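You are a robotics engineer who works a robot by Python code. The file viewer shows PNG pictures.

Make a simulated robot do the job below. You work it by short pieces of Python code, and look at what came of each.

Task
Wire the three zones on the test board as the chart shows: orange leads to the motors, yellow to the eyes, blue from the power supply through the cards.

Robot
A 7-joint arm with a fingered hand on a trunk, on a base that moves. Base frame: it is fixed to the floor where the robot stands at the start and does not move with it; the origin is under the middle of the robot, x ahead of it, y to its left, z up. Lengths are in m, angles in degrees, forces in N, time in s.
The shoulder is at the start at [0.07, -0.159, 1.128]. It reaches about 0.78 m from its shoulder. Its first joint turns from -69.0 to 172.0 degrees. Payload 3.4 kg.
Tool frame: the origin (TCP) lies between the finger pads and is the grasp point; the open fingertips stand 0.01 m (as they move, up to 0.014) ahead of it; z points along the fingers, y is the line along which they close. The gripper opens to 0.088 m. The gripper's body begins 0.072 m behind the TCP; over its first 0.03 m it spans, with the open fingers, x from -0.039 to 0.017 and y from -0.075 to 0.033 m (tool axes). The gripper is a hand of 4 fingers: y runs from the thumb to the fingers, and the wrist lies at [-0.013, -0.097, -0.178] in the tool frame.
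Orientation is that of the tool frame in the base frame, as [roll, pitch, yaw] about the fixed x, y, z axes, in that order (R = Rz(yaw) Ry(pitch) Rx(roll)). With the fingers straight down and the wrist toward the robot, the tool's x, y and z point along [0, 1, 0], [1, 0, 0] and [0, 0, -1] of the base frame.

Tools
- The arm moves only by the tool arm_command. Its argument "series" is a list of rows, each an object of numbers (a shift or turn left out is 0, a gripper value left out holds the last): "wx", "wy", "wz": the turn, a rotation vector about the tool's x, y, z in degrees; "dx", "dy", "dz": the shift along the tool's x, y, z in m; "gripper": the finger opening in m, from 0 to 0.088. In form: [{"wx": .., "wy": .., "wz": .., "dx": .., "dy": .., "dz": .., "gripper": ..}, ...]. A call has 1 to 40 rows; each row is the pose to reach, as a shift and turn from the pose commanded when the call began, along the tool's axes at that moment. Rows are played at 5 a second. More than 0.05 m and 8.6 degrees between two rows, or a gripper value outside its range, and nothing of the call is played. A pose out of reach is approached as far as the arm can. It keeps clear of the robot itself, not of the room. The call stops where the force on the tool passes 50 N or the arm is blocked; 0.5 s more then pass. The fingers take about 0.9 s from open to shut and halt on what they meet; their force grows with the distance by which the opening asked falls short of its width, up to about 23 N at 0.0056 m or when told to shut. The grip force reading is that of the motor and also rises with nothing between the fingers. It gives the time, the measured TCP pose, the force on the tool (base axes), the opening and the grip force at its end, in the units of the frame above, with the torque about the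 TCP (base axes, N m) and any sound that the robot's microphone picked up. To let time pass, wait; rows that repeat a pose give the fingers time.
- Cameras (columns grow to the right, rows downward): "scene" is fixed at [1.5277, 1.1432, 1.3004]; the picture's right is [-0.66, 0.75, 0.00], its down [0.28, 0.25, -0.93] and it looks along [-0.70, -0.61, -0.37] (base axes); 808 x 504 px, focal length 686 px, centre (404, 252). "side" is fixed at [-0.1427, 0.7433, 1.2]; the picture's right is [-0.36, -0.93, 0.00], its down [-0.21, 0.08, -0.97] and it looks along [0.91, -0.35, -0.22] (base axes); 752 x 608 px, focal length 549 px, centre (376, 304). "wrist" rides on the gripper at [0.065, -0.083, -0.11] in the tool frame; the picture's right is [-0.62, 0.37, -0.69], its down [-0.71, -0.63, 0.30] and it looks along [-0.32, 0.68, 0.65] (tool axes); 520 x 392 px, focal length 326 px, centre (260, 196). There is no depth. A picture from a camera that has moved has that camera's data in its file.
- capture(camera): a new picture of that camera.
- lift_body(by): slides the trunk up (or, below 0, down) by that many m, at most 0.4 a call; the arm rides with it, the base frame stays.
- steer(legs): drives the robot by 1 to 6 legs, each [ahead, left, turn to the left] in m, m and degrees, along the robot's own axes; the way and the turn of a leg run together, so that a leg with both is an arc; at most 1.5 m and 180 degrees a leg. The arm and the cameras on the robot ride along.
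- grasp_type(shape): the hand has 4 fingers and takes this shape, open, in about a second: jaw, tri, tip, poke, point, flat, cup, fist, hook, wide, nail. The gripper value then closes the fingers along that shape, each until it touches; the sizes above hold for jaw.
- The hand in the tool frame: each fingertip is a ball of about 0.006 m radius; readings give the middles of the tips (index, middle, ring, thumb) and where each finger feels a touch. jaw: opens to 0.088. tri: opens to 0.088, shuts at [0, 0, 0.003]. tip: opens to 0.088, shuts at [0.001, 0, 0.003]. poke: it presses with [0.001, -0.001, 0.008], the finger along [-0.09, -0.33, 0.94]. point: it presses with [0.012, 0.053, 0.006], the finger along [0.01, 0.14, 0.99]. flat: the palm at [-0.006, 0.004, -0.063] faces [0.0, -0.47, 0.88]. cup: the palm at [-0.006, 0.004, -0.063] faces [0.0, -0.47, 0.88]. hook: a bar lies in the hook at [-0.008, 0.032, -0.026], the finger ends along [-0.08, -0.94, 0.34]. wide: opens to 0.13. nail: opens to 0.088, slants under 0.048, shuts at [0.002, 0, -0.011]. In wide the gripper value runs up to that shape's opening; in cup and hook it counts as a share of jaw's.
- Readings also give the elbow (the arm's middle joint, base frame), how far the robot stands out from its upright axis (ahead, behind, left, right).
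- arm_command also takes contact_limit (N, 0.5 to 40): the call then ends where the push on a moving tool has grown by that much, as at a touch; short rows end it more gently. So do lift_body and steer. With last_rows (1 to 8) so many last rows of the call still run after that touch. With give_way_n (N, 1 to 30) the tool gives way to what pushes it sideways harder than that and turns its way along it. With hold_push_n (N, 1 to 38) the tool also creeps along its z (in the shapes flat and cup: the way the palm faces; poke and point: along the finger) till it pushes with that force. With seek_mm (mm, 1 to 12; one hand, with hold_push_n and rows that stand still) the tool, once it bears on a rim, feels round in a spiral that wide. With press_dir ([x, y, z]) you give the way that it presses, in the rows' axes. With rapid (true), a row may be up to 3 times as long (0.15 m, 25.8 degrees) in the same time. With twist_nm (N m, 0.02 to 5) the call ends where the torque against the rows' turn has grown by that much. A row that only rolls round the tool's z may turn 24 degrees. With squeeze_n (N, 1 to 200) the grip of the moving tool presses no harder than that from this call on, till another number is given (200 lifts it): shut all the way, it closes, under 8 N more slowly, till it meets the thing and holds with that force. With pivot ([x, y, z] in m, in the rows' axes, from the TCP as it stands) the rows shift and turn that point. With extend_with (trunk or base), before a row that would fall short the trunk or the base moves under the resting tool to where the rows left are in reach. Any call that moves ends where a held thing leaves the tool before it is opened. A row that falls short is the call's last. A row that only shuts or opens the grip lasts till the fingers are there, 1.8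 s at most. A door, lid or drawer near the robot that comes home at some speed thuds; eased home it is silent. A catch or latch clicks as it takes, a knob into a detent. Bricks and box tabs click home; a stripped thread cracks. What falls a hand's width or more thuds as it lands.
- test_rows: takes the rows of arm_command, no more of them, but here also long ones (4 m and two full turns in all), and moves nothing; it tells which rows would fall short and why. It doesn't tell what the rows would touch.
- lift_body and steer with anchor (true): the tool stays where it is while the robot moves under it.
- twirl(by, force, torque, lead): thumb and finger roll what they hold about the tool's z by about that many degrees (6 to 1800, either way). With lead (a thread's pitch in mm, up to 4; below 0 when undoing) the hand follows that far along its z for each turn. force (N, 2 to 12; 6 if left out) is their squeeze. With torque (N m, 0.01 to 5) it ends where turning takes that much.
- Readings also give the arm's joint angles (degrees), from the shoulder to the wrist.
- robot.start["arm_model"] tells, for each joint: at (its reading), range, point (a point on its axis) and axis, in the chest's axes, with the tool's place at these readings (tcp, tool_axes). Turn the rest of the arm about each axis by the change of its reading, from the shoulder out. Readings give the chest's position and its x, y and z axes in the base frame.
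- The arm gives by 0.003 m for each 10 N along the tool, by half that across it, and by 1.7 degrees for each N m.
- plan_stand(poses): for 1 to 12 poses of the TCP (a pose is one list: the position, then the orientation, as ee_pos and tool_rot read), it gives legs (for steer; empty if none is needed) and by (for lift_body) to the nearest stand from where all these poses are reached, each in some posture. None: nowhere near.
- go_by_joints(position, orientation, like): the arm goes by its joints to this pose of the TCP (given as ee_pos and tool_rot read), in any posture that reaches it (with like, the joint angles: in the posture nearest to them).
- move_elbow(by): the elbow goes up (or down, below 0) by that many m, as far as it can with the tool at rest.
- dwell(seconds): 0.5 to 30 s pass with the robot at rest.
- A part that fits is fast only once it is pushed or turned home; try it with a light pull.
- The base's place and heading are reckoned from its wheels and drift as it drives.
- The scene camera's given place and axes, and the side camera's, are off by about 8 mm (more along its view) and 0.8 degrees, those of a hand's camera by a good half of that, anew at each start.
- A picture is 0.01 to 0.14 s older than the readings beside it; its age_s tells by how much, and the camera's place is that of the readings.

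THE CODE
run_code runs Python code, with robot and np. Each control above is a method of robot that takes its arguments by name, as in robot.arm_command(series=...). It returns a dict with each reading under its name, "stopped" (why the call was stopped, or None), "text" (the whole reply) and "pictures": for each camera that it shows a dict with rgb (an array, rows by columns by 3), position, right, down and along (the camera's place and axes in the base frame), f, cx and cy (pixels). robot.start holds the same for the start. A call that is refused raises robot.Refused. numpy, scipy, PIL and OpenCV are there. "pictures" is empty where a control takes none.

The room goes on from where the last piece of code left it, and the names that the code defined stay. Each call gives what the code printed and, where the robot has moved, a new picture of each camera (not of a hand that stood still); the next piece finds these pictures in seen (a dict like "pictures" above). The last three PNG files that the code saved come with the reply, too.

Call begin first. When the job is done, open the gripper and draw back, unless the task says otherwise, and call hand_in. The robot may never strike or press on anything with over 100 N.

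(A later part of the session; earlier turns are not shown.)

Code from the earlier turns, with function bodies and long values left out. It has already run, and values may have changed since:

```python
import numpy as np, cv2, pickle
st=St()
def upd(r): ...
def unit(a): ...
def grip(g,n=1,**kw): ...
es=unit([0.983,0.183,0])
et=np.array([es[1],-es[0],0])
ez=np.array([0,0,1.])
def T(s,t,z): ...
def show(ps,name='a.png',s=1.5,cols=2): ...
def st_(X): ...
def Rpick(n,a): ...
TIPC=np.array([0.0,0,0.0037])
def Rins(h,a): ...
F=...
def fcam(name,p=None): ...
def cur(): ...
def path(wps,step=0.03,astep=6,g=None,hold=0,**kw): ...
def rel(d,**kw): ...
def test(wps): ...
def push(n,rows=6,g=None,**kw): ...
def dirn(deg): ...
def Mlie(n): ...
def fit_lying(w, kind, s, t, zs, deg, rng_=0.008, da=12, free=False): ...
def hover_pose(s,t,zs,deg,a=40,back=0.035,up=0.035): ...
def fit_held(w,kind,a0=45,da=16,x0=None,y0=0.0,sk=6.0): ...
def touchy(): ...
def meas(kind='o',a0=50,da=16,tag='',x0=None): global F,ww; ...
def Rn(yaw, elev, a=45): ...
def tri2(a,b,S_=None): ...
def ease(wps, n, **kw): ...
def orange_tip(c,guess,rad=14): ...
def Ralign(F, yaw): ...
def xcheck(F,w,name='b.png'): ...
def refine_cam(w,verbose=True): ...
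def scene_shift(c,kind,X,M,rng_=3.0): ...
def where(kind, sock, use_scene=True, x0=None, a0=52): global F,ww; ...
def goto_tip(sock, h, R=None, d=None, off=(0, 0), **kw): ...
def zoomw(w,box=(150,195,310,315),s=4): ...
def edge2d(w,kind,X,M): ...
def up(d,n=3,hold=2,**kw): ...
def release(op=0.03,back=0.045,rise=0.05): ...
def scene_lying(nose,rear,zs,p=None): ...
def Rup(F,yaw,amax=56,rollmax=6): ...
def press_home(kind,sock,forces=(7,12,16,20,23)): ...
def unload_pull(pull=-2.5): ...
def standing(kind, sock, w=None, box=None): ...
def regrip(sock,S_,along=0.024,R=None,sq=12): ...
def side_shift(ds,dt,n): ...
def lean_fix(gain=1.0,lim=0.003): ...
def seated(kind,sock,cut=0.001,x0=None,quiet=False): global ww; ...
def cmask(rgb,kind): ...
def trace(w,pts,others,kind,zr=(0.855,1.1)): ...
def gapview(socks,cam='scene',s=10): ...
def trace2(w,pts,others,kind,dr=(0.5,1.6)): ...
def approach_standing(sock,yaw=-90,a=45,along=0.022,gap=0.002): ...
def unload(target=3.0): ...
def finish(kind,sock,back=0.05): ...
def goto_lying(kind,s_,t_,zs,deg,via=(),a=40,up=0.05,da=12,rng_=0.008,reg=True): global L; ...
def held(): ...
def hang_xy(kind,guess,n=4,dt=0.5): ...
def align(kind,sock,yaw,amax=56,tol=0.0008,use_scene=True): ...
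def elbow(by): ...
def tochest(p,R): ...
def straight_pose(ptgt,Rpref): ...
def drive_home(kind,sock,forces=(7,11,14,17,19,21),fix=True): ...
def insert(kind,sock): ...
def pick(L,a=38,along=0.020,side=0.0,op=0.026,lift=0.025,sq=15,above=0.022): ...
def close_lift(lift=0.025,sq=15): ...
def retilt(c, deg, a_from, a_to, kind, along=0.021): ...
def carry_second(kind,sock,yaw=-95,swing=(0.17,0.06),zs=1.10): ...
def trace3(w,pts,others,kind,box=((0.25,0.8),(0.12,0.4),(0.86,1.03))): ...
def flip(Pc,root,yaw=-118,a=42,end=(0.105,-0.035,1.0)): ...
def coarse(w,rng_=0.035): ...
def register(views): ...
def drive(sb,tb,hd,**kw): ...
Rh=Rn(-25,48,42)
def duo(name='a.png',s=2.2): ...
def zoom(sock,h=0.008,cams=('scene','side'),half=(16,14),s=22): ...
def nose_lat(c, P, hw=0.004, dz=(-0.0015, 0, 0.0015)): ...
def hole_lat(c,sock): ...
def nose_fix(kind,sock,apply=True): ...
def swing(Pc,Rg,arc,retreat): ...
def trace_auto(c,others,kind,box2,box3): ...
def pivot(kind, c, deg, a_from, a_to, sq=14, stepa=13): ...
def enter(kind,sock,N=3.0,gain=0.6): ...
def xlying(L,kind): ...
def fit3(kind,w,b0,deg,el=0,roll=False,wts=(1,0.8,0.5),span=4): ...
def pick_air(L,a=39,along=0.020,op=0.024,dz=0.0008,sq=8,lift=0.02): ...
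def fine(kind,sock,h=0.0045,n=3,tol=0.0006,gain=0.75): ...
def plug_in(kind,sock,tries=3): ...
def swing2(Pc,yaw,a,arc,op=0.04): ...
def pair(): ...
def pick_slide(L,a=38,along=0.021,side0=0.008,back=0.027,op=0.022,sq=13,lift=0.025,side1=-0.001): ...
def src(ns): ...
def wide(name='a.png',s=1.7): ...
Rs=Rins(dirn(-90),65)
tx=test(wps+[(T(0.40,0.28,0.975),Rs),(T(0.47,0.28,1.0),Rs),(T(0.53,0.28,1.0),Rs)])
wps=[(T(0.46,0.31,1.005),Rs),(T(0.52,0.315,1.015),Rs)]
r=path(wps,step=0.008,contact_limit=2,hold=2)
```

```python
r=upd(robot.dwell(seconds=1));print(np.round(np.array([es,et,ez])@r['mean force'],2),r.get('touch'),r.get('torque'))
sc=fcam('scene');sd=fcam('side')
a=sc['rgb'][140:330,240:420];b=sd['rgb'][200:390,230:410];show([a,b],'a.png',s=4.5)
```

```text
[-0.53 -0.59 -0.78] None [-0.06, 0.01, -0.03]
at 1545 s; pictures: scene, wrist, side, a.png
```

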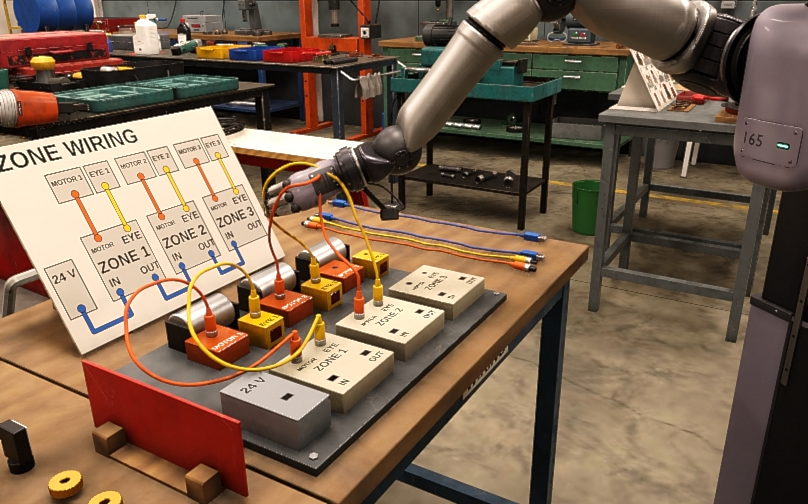

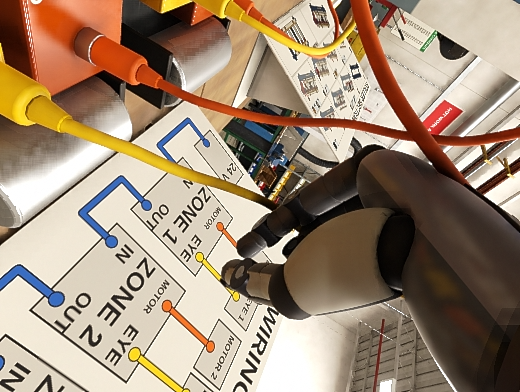

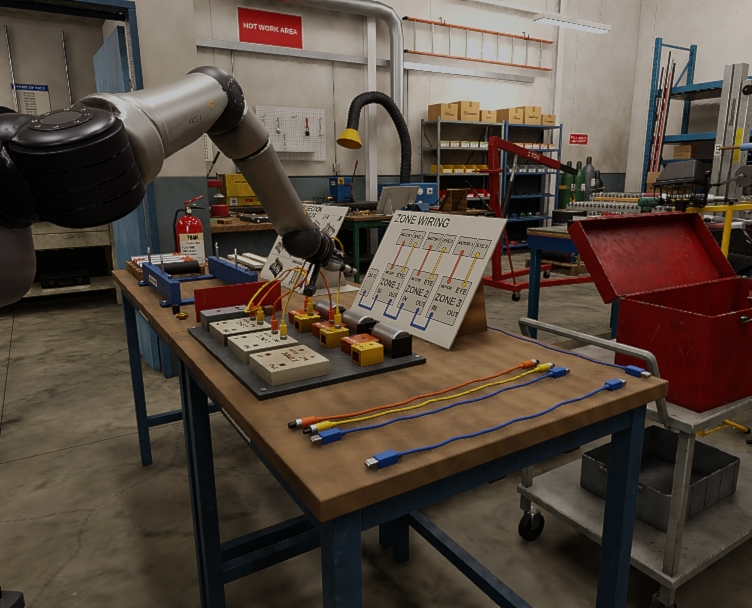

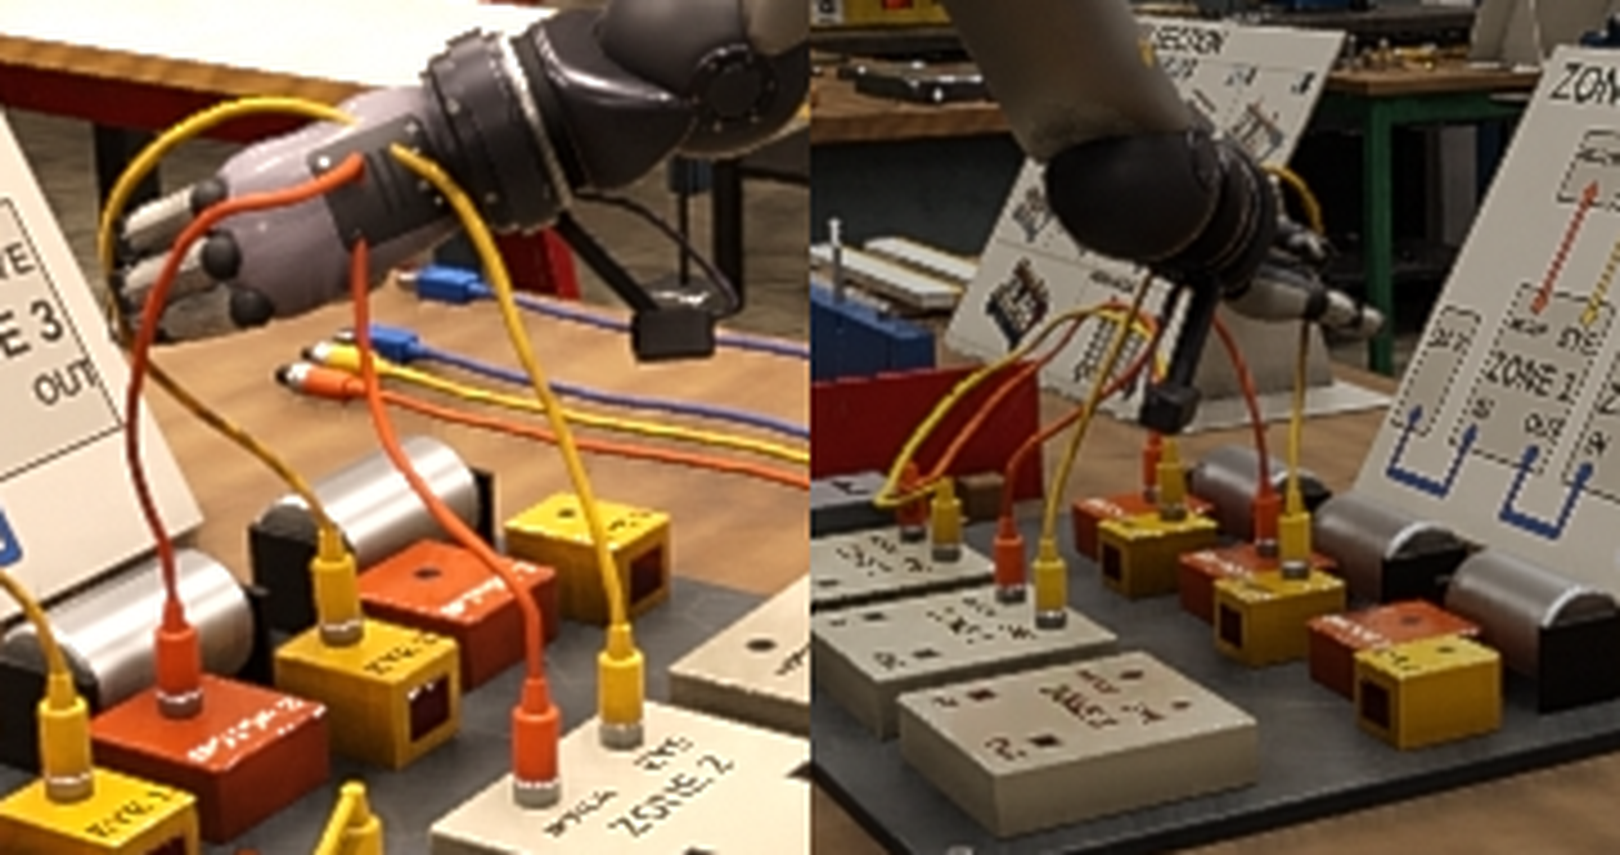

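```python
r=path([(T(0.495,0.303,0.995),Rs),(T(0.515,0.295,0.975),Rs)],step=0.006,contact_limit=1.8,hold=3);print(r['stopped'],r.get('mean force'),np.round(st_(cur()[0]),3))
sc=fcam('scene');sd=fcam('side')
a=sc['rgb'][140:330,220:400];b=sd['rgb'][200:390,230:410];show([a,b],'a.png',s=4.5)
```

```text
None [0.12, 0.24, 0.15] [0.515 0.295 0.975]
at 1548 s; pictures: scene, wrist, side, a.png
```

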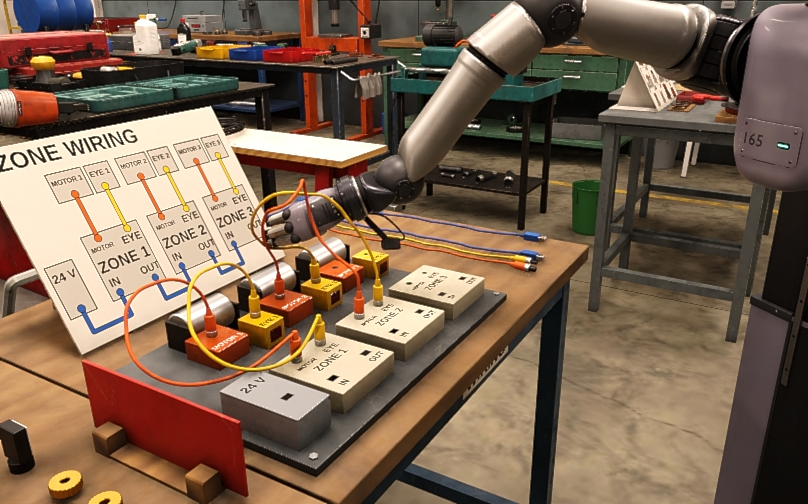

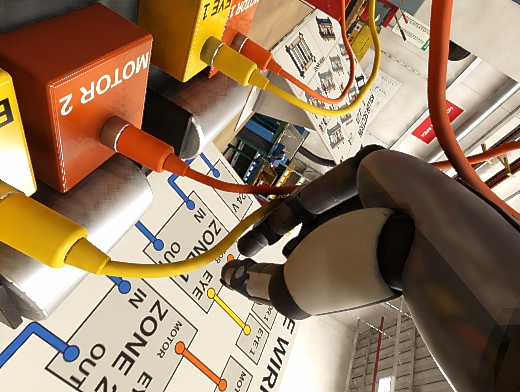

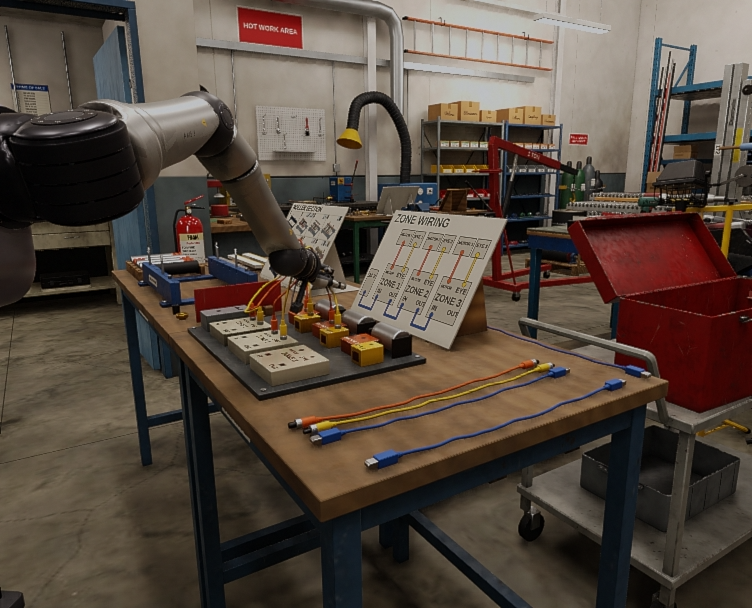

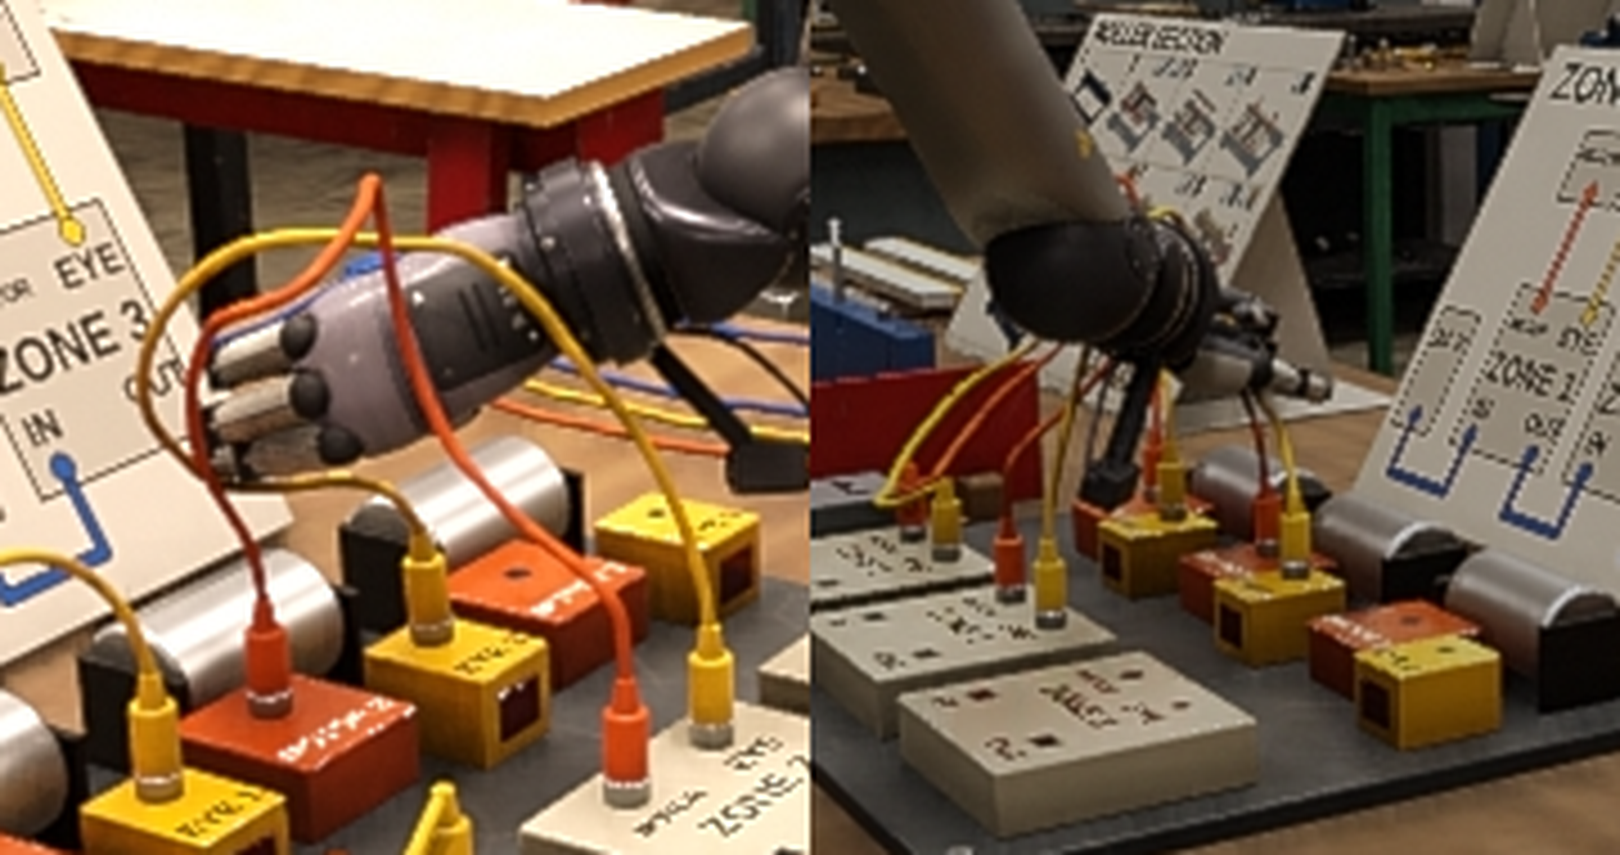

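```python
r=path([(T(0.49,0.295,0.988),Rs),(T(0.43,0.29,0.99),Rs),(T(0.36,0.28,0.98),Rs)],step=0.008,contact_limit=1.8,hold=3);print(r['stopped'],r.get('mean force'),np.round(st_(cur()[0]),3))
r=upd(robot.dwell(seconds=2))
sc=fcam('scene');sd=fcam('side')
a=sc['rgb'][140:330,220:400];b=sd['rgb'][200:390,230:410];show([a,b],'a.png',s=4.5)
```

```text
None [-0.46, 0.09, 0.24] [0.36 0.28 0.98]
at 1557 s; pictures: scene, wrist, side, a.png
```

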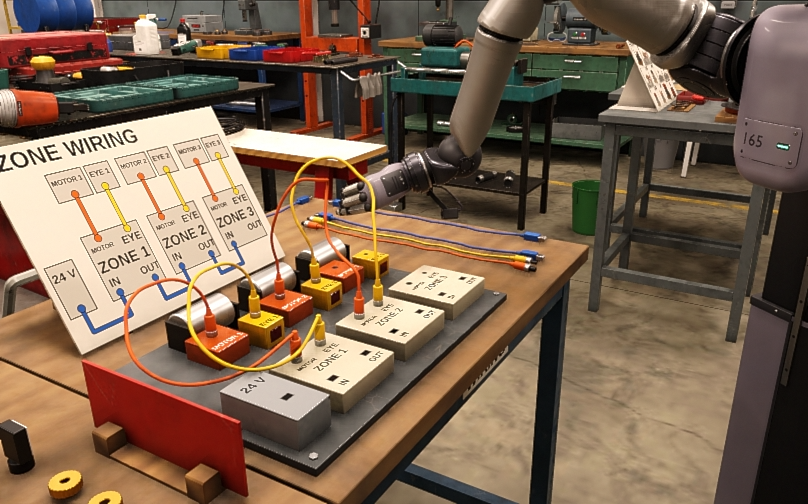

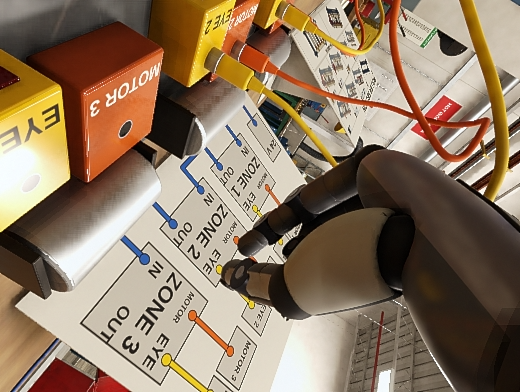

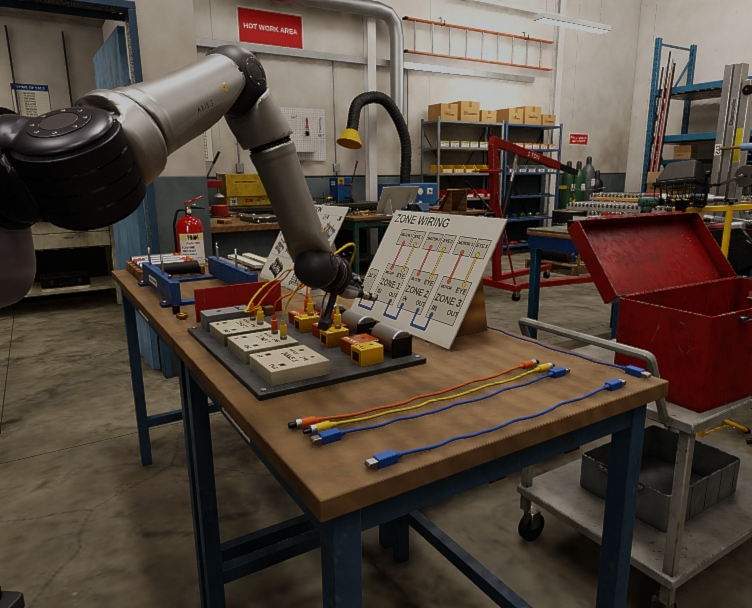

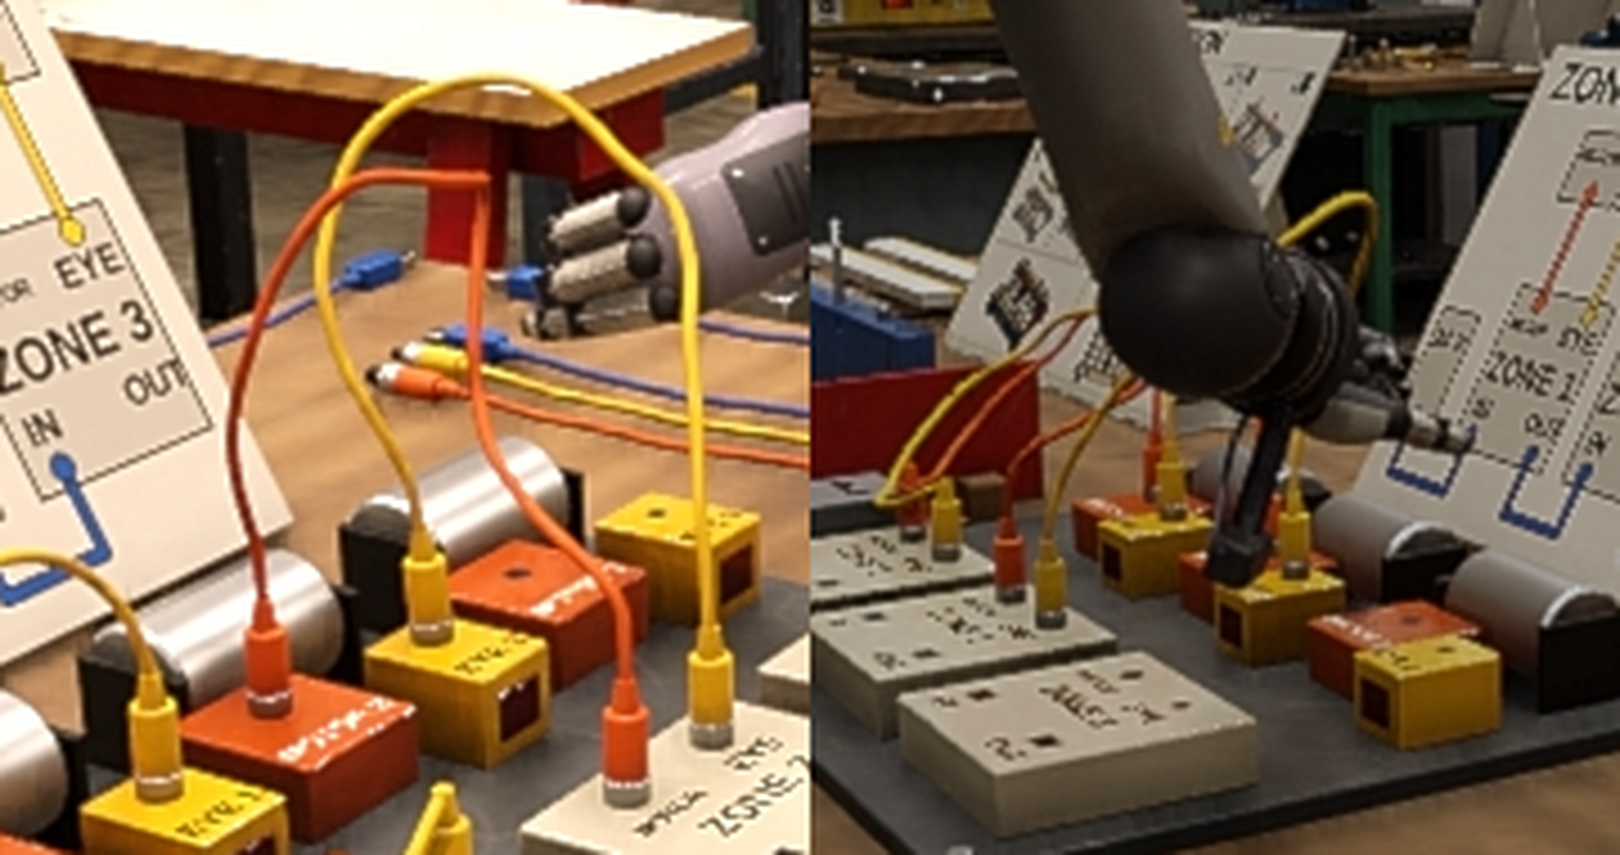

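```python
via=[(T(0.31,0.24,0.985),Rins(dirn(-90),50)),(T(0.27,0.21,0.99),Rn(-85,-60)),(T(0.22,0.15,0.98),Rn(-88,-30))]
L=goto_lying('o',0.165,0.05,0.85,-90,via=via,a=38,rng_=0.012,da=15)
print([int(a) for a in st.r['joint angles']])
if L: xlying(L,'o')
```

```text
reg ['tE3', 'tZ3', 'tO3', 'cE3', 'OUT3'] shift [ 0.4 -0.4  0.6] rms 0.21
lying [162.2  48.5 -84.    0.8   0.    0. ] score 83
[108, 48, -27, 74, -135, 89, 75]
at 1562 s; pictures: scene, wrist, side, a.png
```

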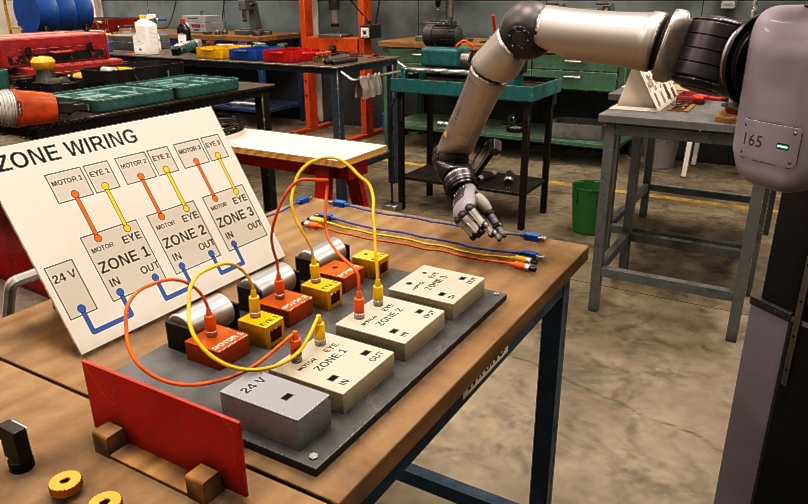

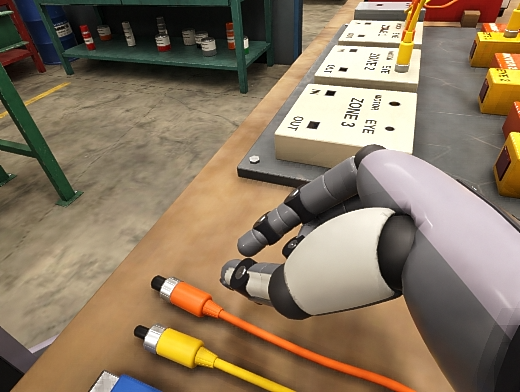

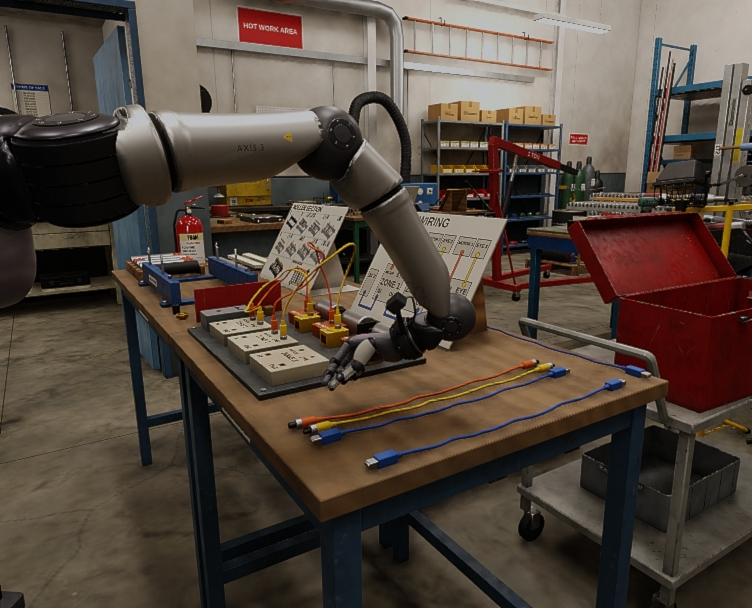

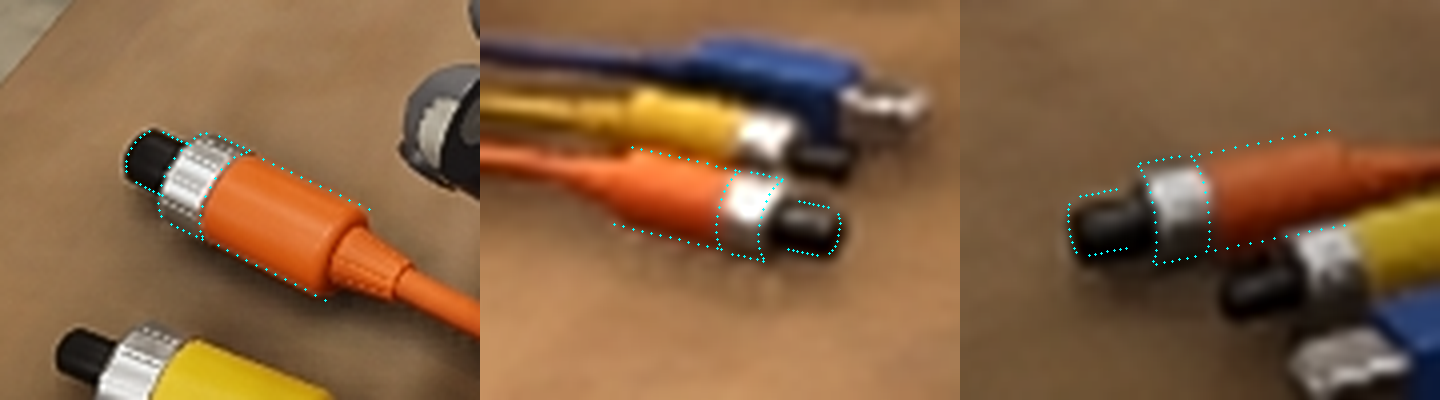

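```python
print([(j['range']) for j in robot.start['arm_model']['joints']] if 'joints' in robot.start['arm_model'] else robot.start['arm_model'])
n=unit(L['n']*[1,1,0]);R=Rpick(n,36);c=L['X']-0.0215*L['n']
s=0.162
wps=[(c-R@TIPC+0.02*ez,R),(c-R@TIPC,R),(c-R@TIPC+0.03*ez,R),(T(s,0.12,1.03),Rn(-88,5)),(T(s+.02,0.14,1.18),Rn(-55,25)),(T(s+.035,0.15,1.32),Rh),(T(0.21,0.10,1.385),Rh),(T(0.232,0.04,1.324),Rh),(T(0.232,0.24,1.25),Rh),(T(0.27,0.24,1.17),Rn(-35,25)),(T(0.29,0.24,1.10),Rn(-46,-2)),(T(0.30,0.25,1.04),Rn(-62,-35)),(T(0.31,0.26,1.0),Rn(-75,-60)),(T(0.33,0.27,0.97),Rn(-88,-85)),(T(0.39,0.28,0.93),Rn(-88,-90))]
print(test(wps))
```

```text
{'at': [131.17, 2.93, -0.38, 95.93, -6.34, 1.78, 3.38], 'range': [[-66.0, 170.0], [-23.0, 147.0], [-147.0, 147.0], [2.0, 144.0], [-164.0, 164.0], [-115.0, 115.0], [-172.0, 172.0]], 'point': [[0.069, -0.0912, 0.0004], [0.069, -0.1578, 0.0005], [0.1321, -0.1621, 0.0557], [0.298, -0.1722, 0.1631], [0.3753, -0.1738, 0.1032], [0.4901, -0.1742, -0.0591], [0.5232, -0.1742, -0.103]], 'axis': [[0.0, -1.0, 0.0009], [0.6589, -0.0006, -0.7522], [0.7512, -0.0506, 0.6581], [0.0429, 0.9987, 0.0278], [0.5775, -0.0021, -0.8164], [0.0474, -0.9982, 0.0361], [0.6025, -0.0002, -0.7981]], 'slides': [False, False, False, False, False, False, False], 'tcp': [0.5871, -0.1617, -0.2368], 'tool_axes': [[-0.0003, 1.0, -0.0005], [1.0, 0.0003, 0.0008], [0.0008, -0.0005, -1.0]]}
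ok
at 1562 s; pictures: scene, wrist, side
```

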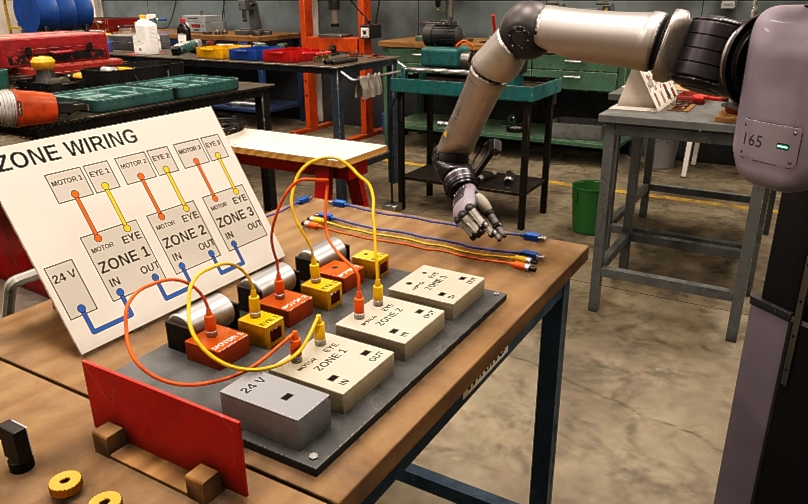

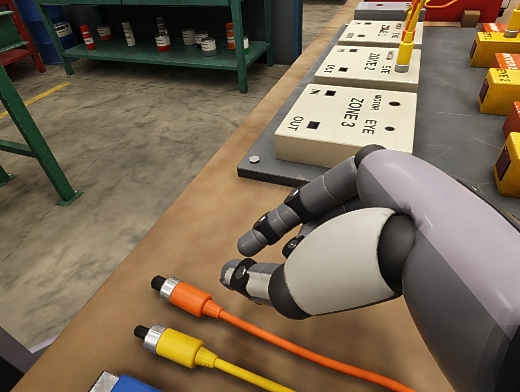

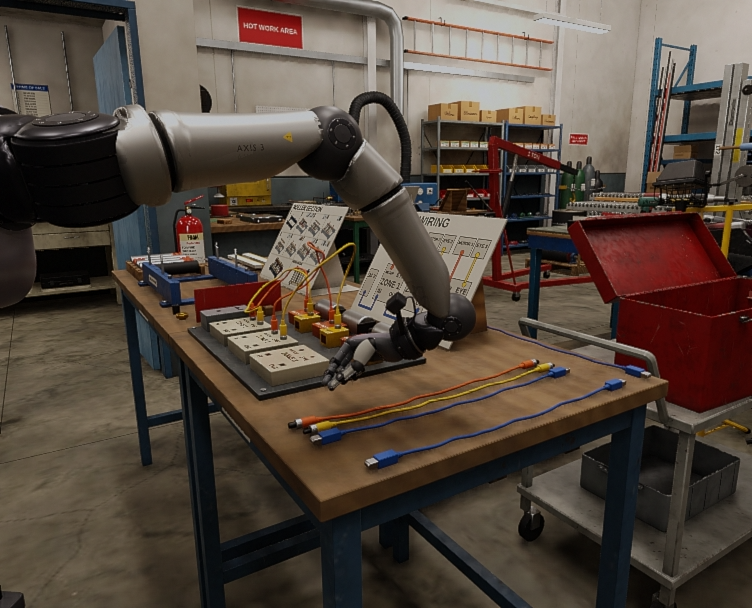

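```python
ok=pick(L,a=37,along=0.0215,side=0.0015,op=0.019,sq=14);print(ok)
im=meas('o',a0=42);show([im],'b.png',s=1);duo()
```

```text
down [0.0017 0.0022] [0.72, -0.02, 1.83] [False, False, False, True]
lifted 0.0068 14.6 [[-0.0003, 0.0075, 0.0042], None, None, [0.0002, -0.0065, 0.0029]]
True
 [40.2  0.7  0.7 20.2 -2.3  0.1] 98 tip [0.1658 0.024  0.8819] n s,t,z [ 0.098 -0.994  0.053]
at 1573 s; pictures: scene, wrist, side, b.png, a.png
```

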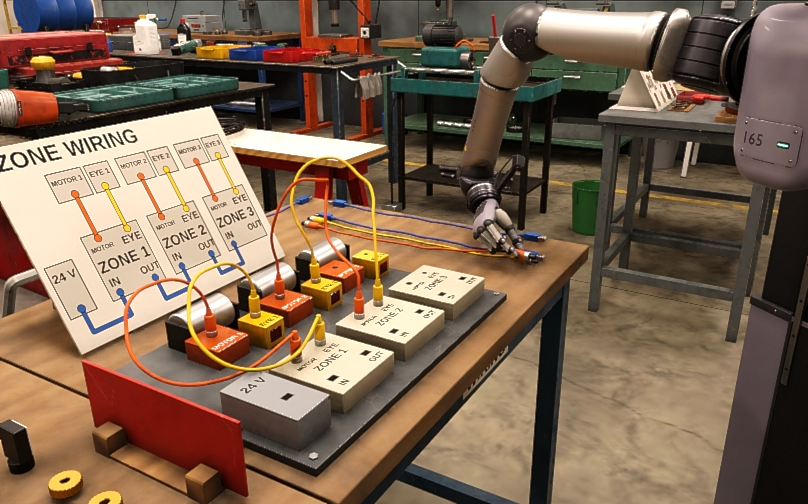

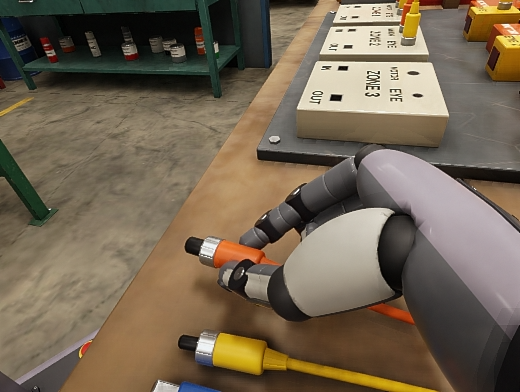

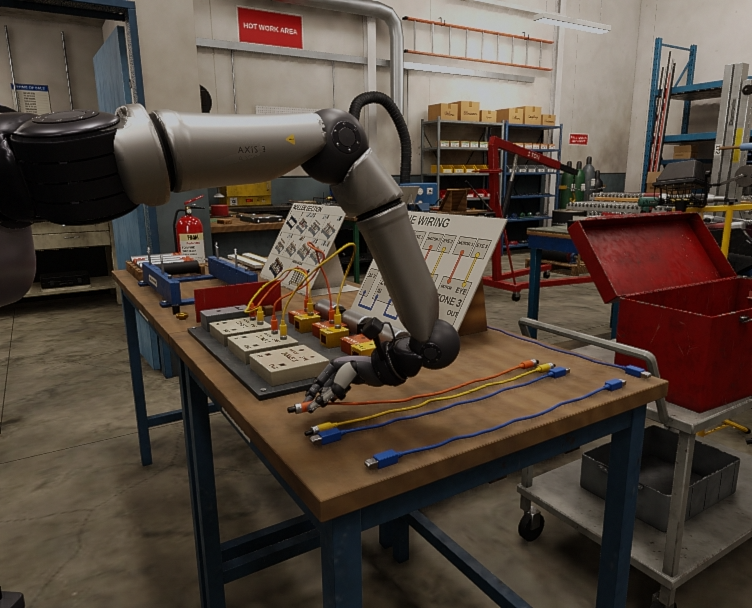

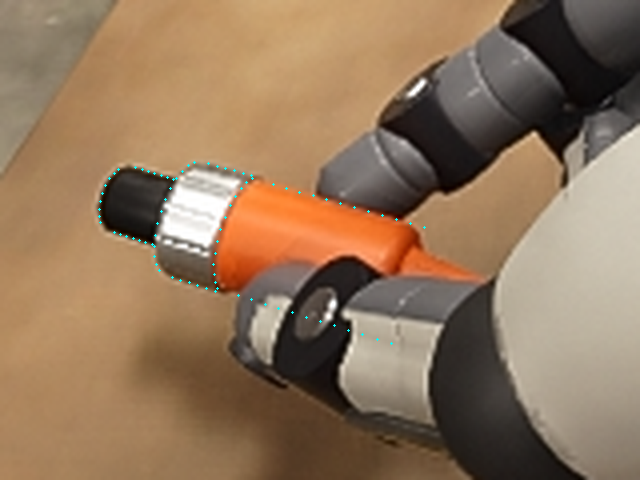

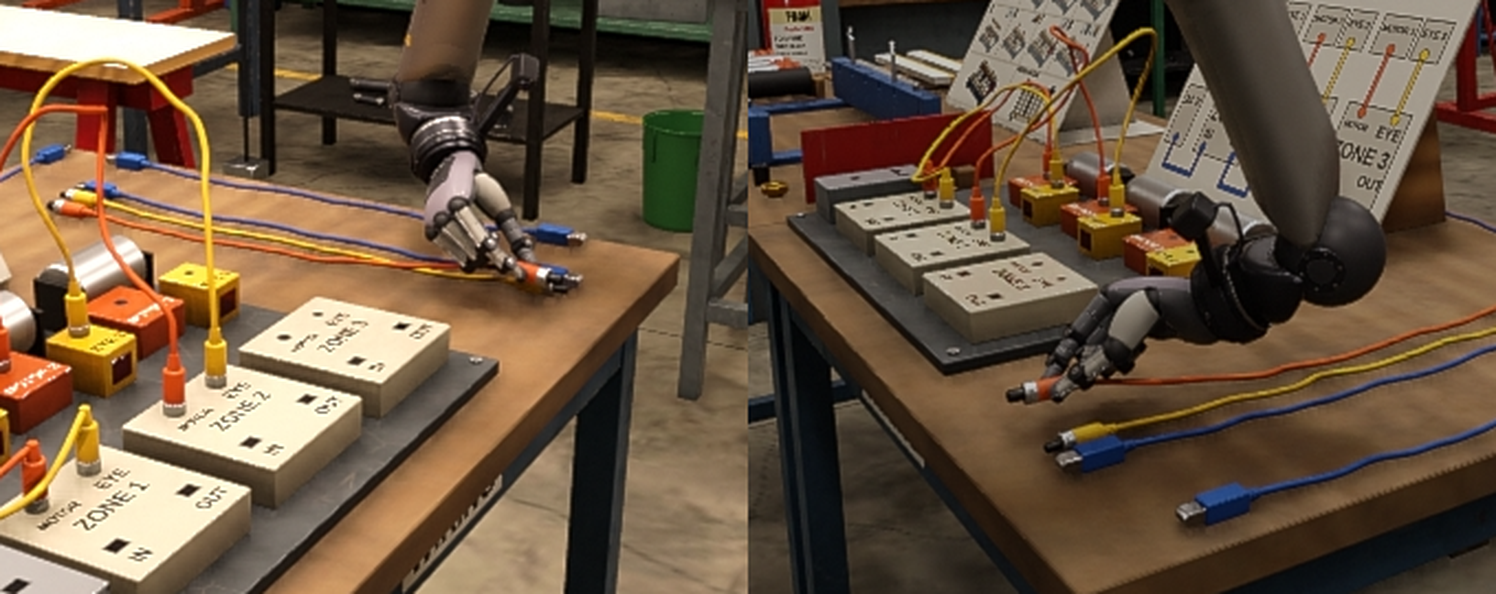

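```python
s=0.18
wps=[(T(s,0.12,1.03),Rn(-84,5)),(T(s+.02,0.14,1.18),Rn(-55,25)),(T(s+.035,0.15,1.32),Rh),(T(0.225,0.10,1.385),Rh)];tx=test(wps);print(tx)
if tx=='ok':
    r=ease(wps,44,hold=0);print(r['stopped'],held(),[int(a) for a in r['joint angles']])
    r=upd(robot.dwell(seconds=3));meas('o',x0=F['x'],a0=F['x'][0])
def full(name='a.png'):
    a=fcam('scene')['rgb'][0:400,260:660];b=fcam('side')['rgb'][60:460,180:580];show([a,b],name,s=2)
full()
```

```text
ok
None True [168, 0, -74, 120, -82, 106, 150]
 [41.8 -1.2  1.1 21.  -3.   0.3] 75 tip [0.2517 0.091  1.405 ] n s,t,z [ 0.617 -0.269  0.74 ]
at 1589 s; pictures: scene, wrist, side, a.png
```

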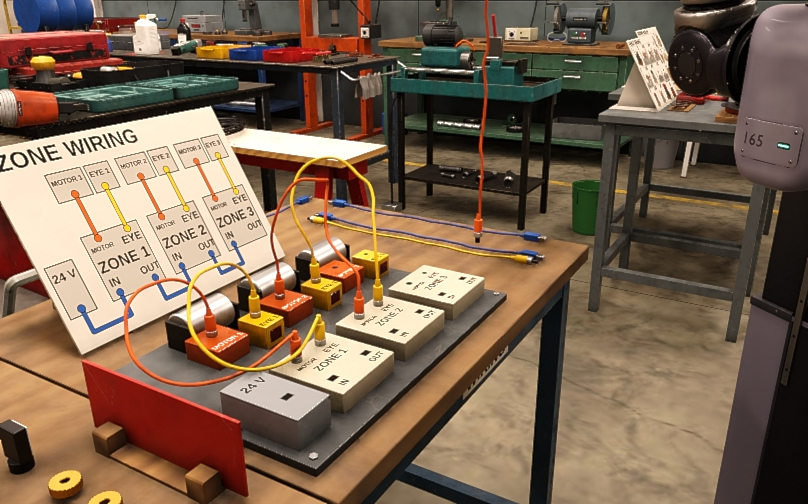

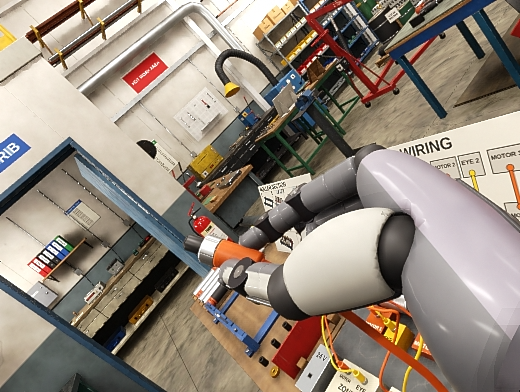

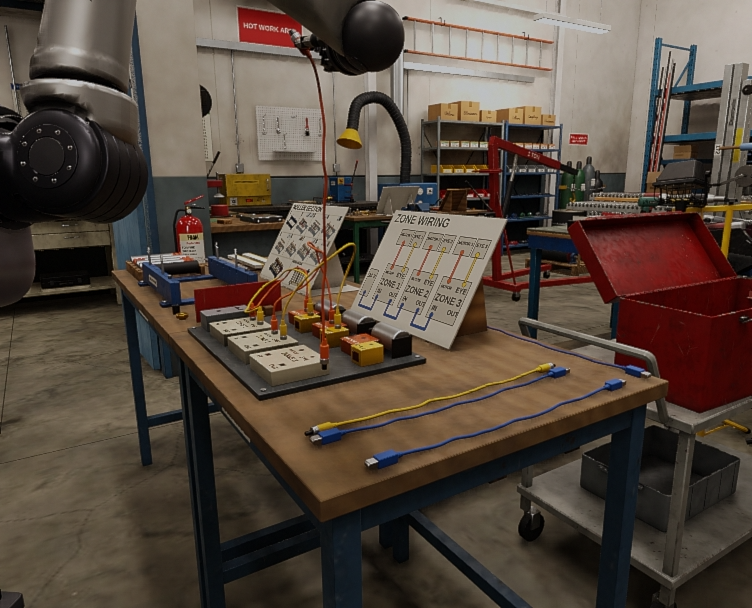

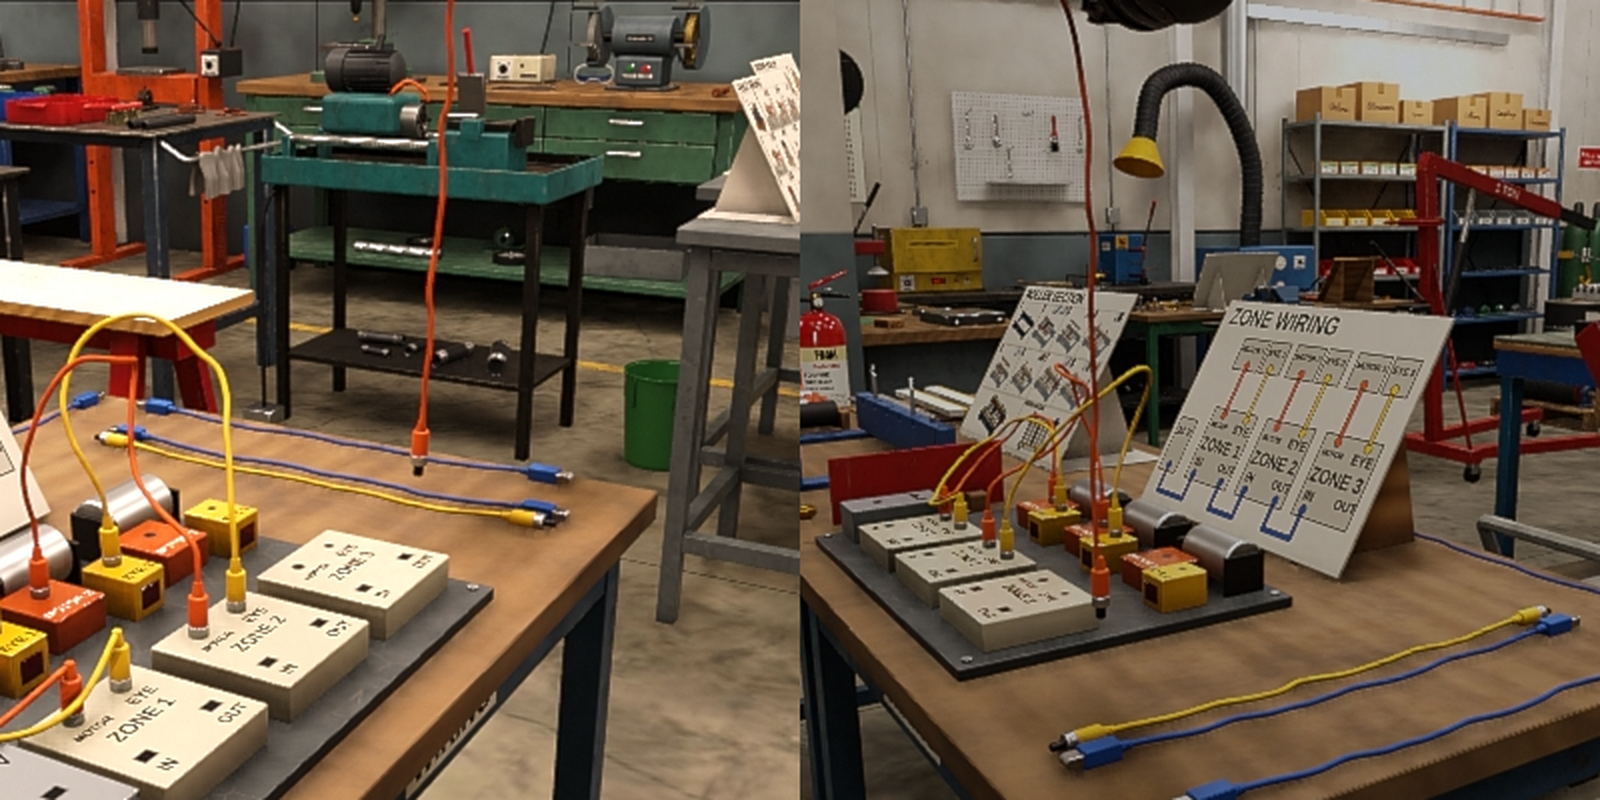

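```python
x,e=tri2((477,242),(325,369));p=st_(cur()[0]);print(np.round(x,4),e,np.round(x-p,4))
wps=[(T(0.24,0.04,1.36),Rh),(T(0.24,0.04,1.324),Rh),(T(0.24,0.24,1.249),Rh)];print(test(wps))
im=meas('o',x0=F['x'],a0=F['x'][0]);show([im],'b.png',s=1)
```

```text
[0.2179 0.1096 0.9093] [0.0004, 0.0004] [-0.0074  0.0094 -0.4754]
ok
 [42.3 -1.   0.8 21.1 -3.1  0.4] 75 tip [0.2516 0.091  1.4051] n s,t,z [ 0.609 -0.27   0.745]
at 1591 s; pictures: scene, wrist, side, b.png
```

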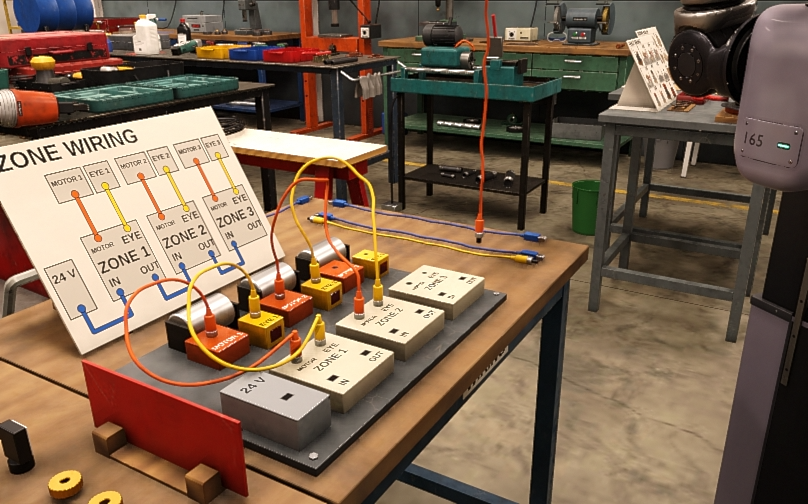

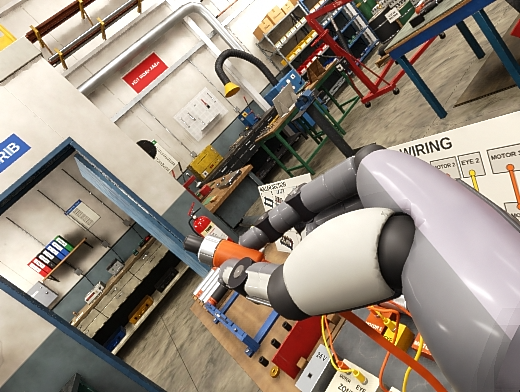

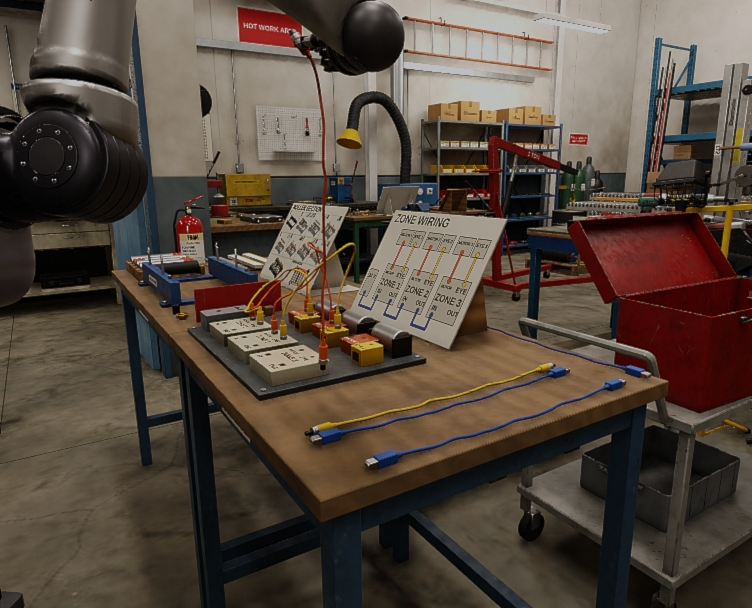

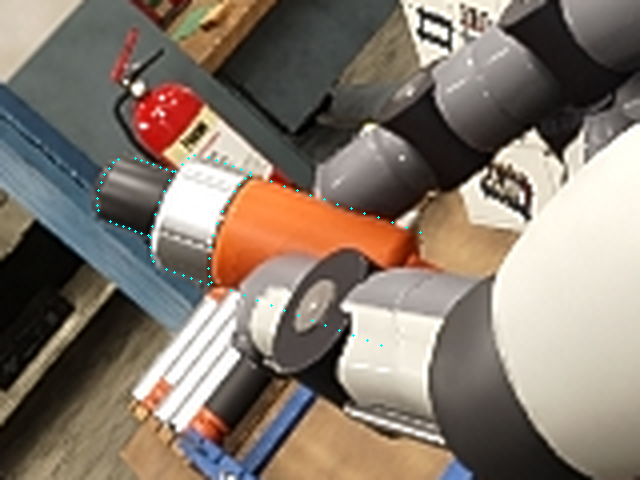

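```python
r=st.r;print(r['touch'],r['gripper_width'],r['gripper_force'],np.round(r['fingertips'],4).tolist())
r=ease([(T(0.24,0.04,1.36),Rh)],14,hold=0);r=upd(robot.dwell(seconds=2))
r=ease([(T(0.24,0.04,1.325),Rh)],8,hold=2)
r=ease([(T(0.24,0.24,1.249),Rh)],26,hold=2);print(r['stopped'],r['touch'],r['gripper_width'],r['gripper_force'],[int(a) for a in r['joint angles']])
im=meas('o',x0=F['x'],a0=F['x'][0]);show([im],'b.png',s=1);full()
```

```text
[[0.0, 0.0073, 0.0041], None, None, [-0.0001, -0.0056, 0.0024]] 0.0068 13.7 [[0.0007, 0.0099, 0.0029], [-0.0064, -0.002, -0.0494], [-0.021, -0.0028, -0.055], [0.0014, -0.0101, 0.003]]
None [[0.0005, 0.0066, 0.004], None, None, [0.0007, -0.0061, 0.0026]] 0.007 14.0 [147, 31, -58, 93, -74, 100, 139]
 [45.5 -0.5  2.8 20.6 -3.2 -0.4] 81 tip [0.2644 0.2296 1.2714] n s,t,z [ 0.568 -0.253  0.783]
at 1606 s; pictures: scene, wrist, side, b.png, a.png
```

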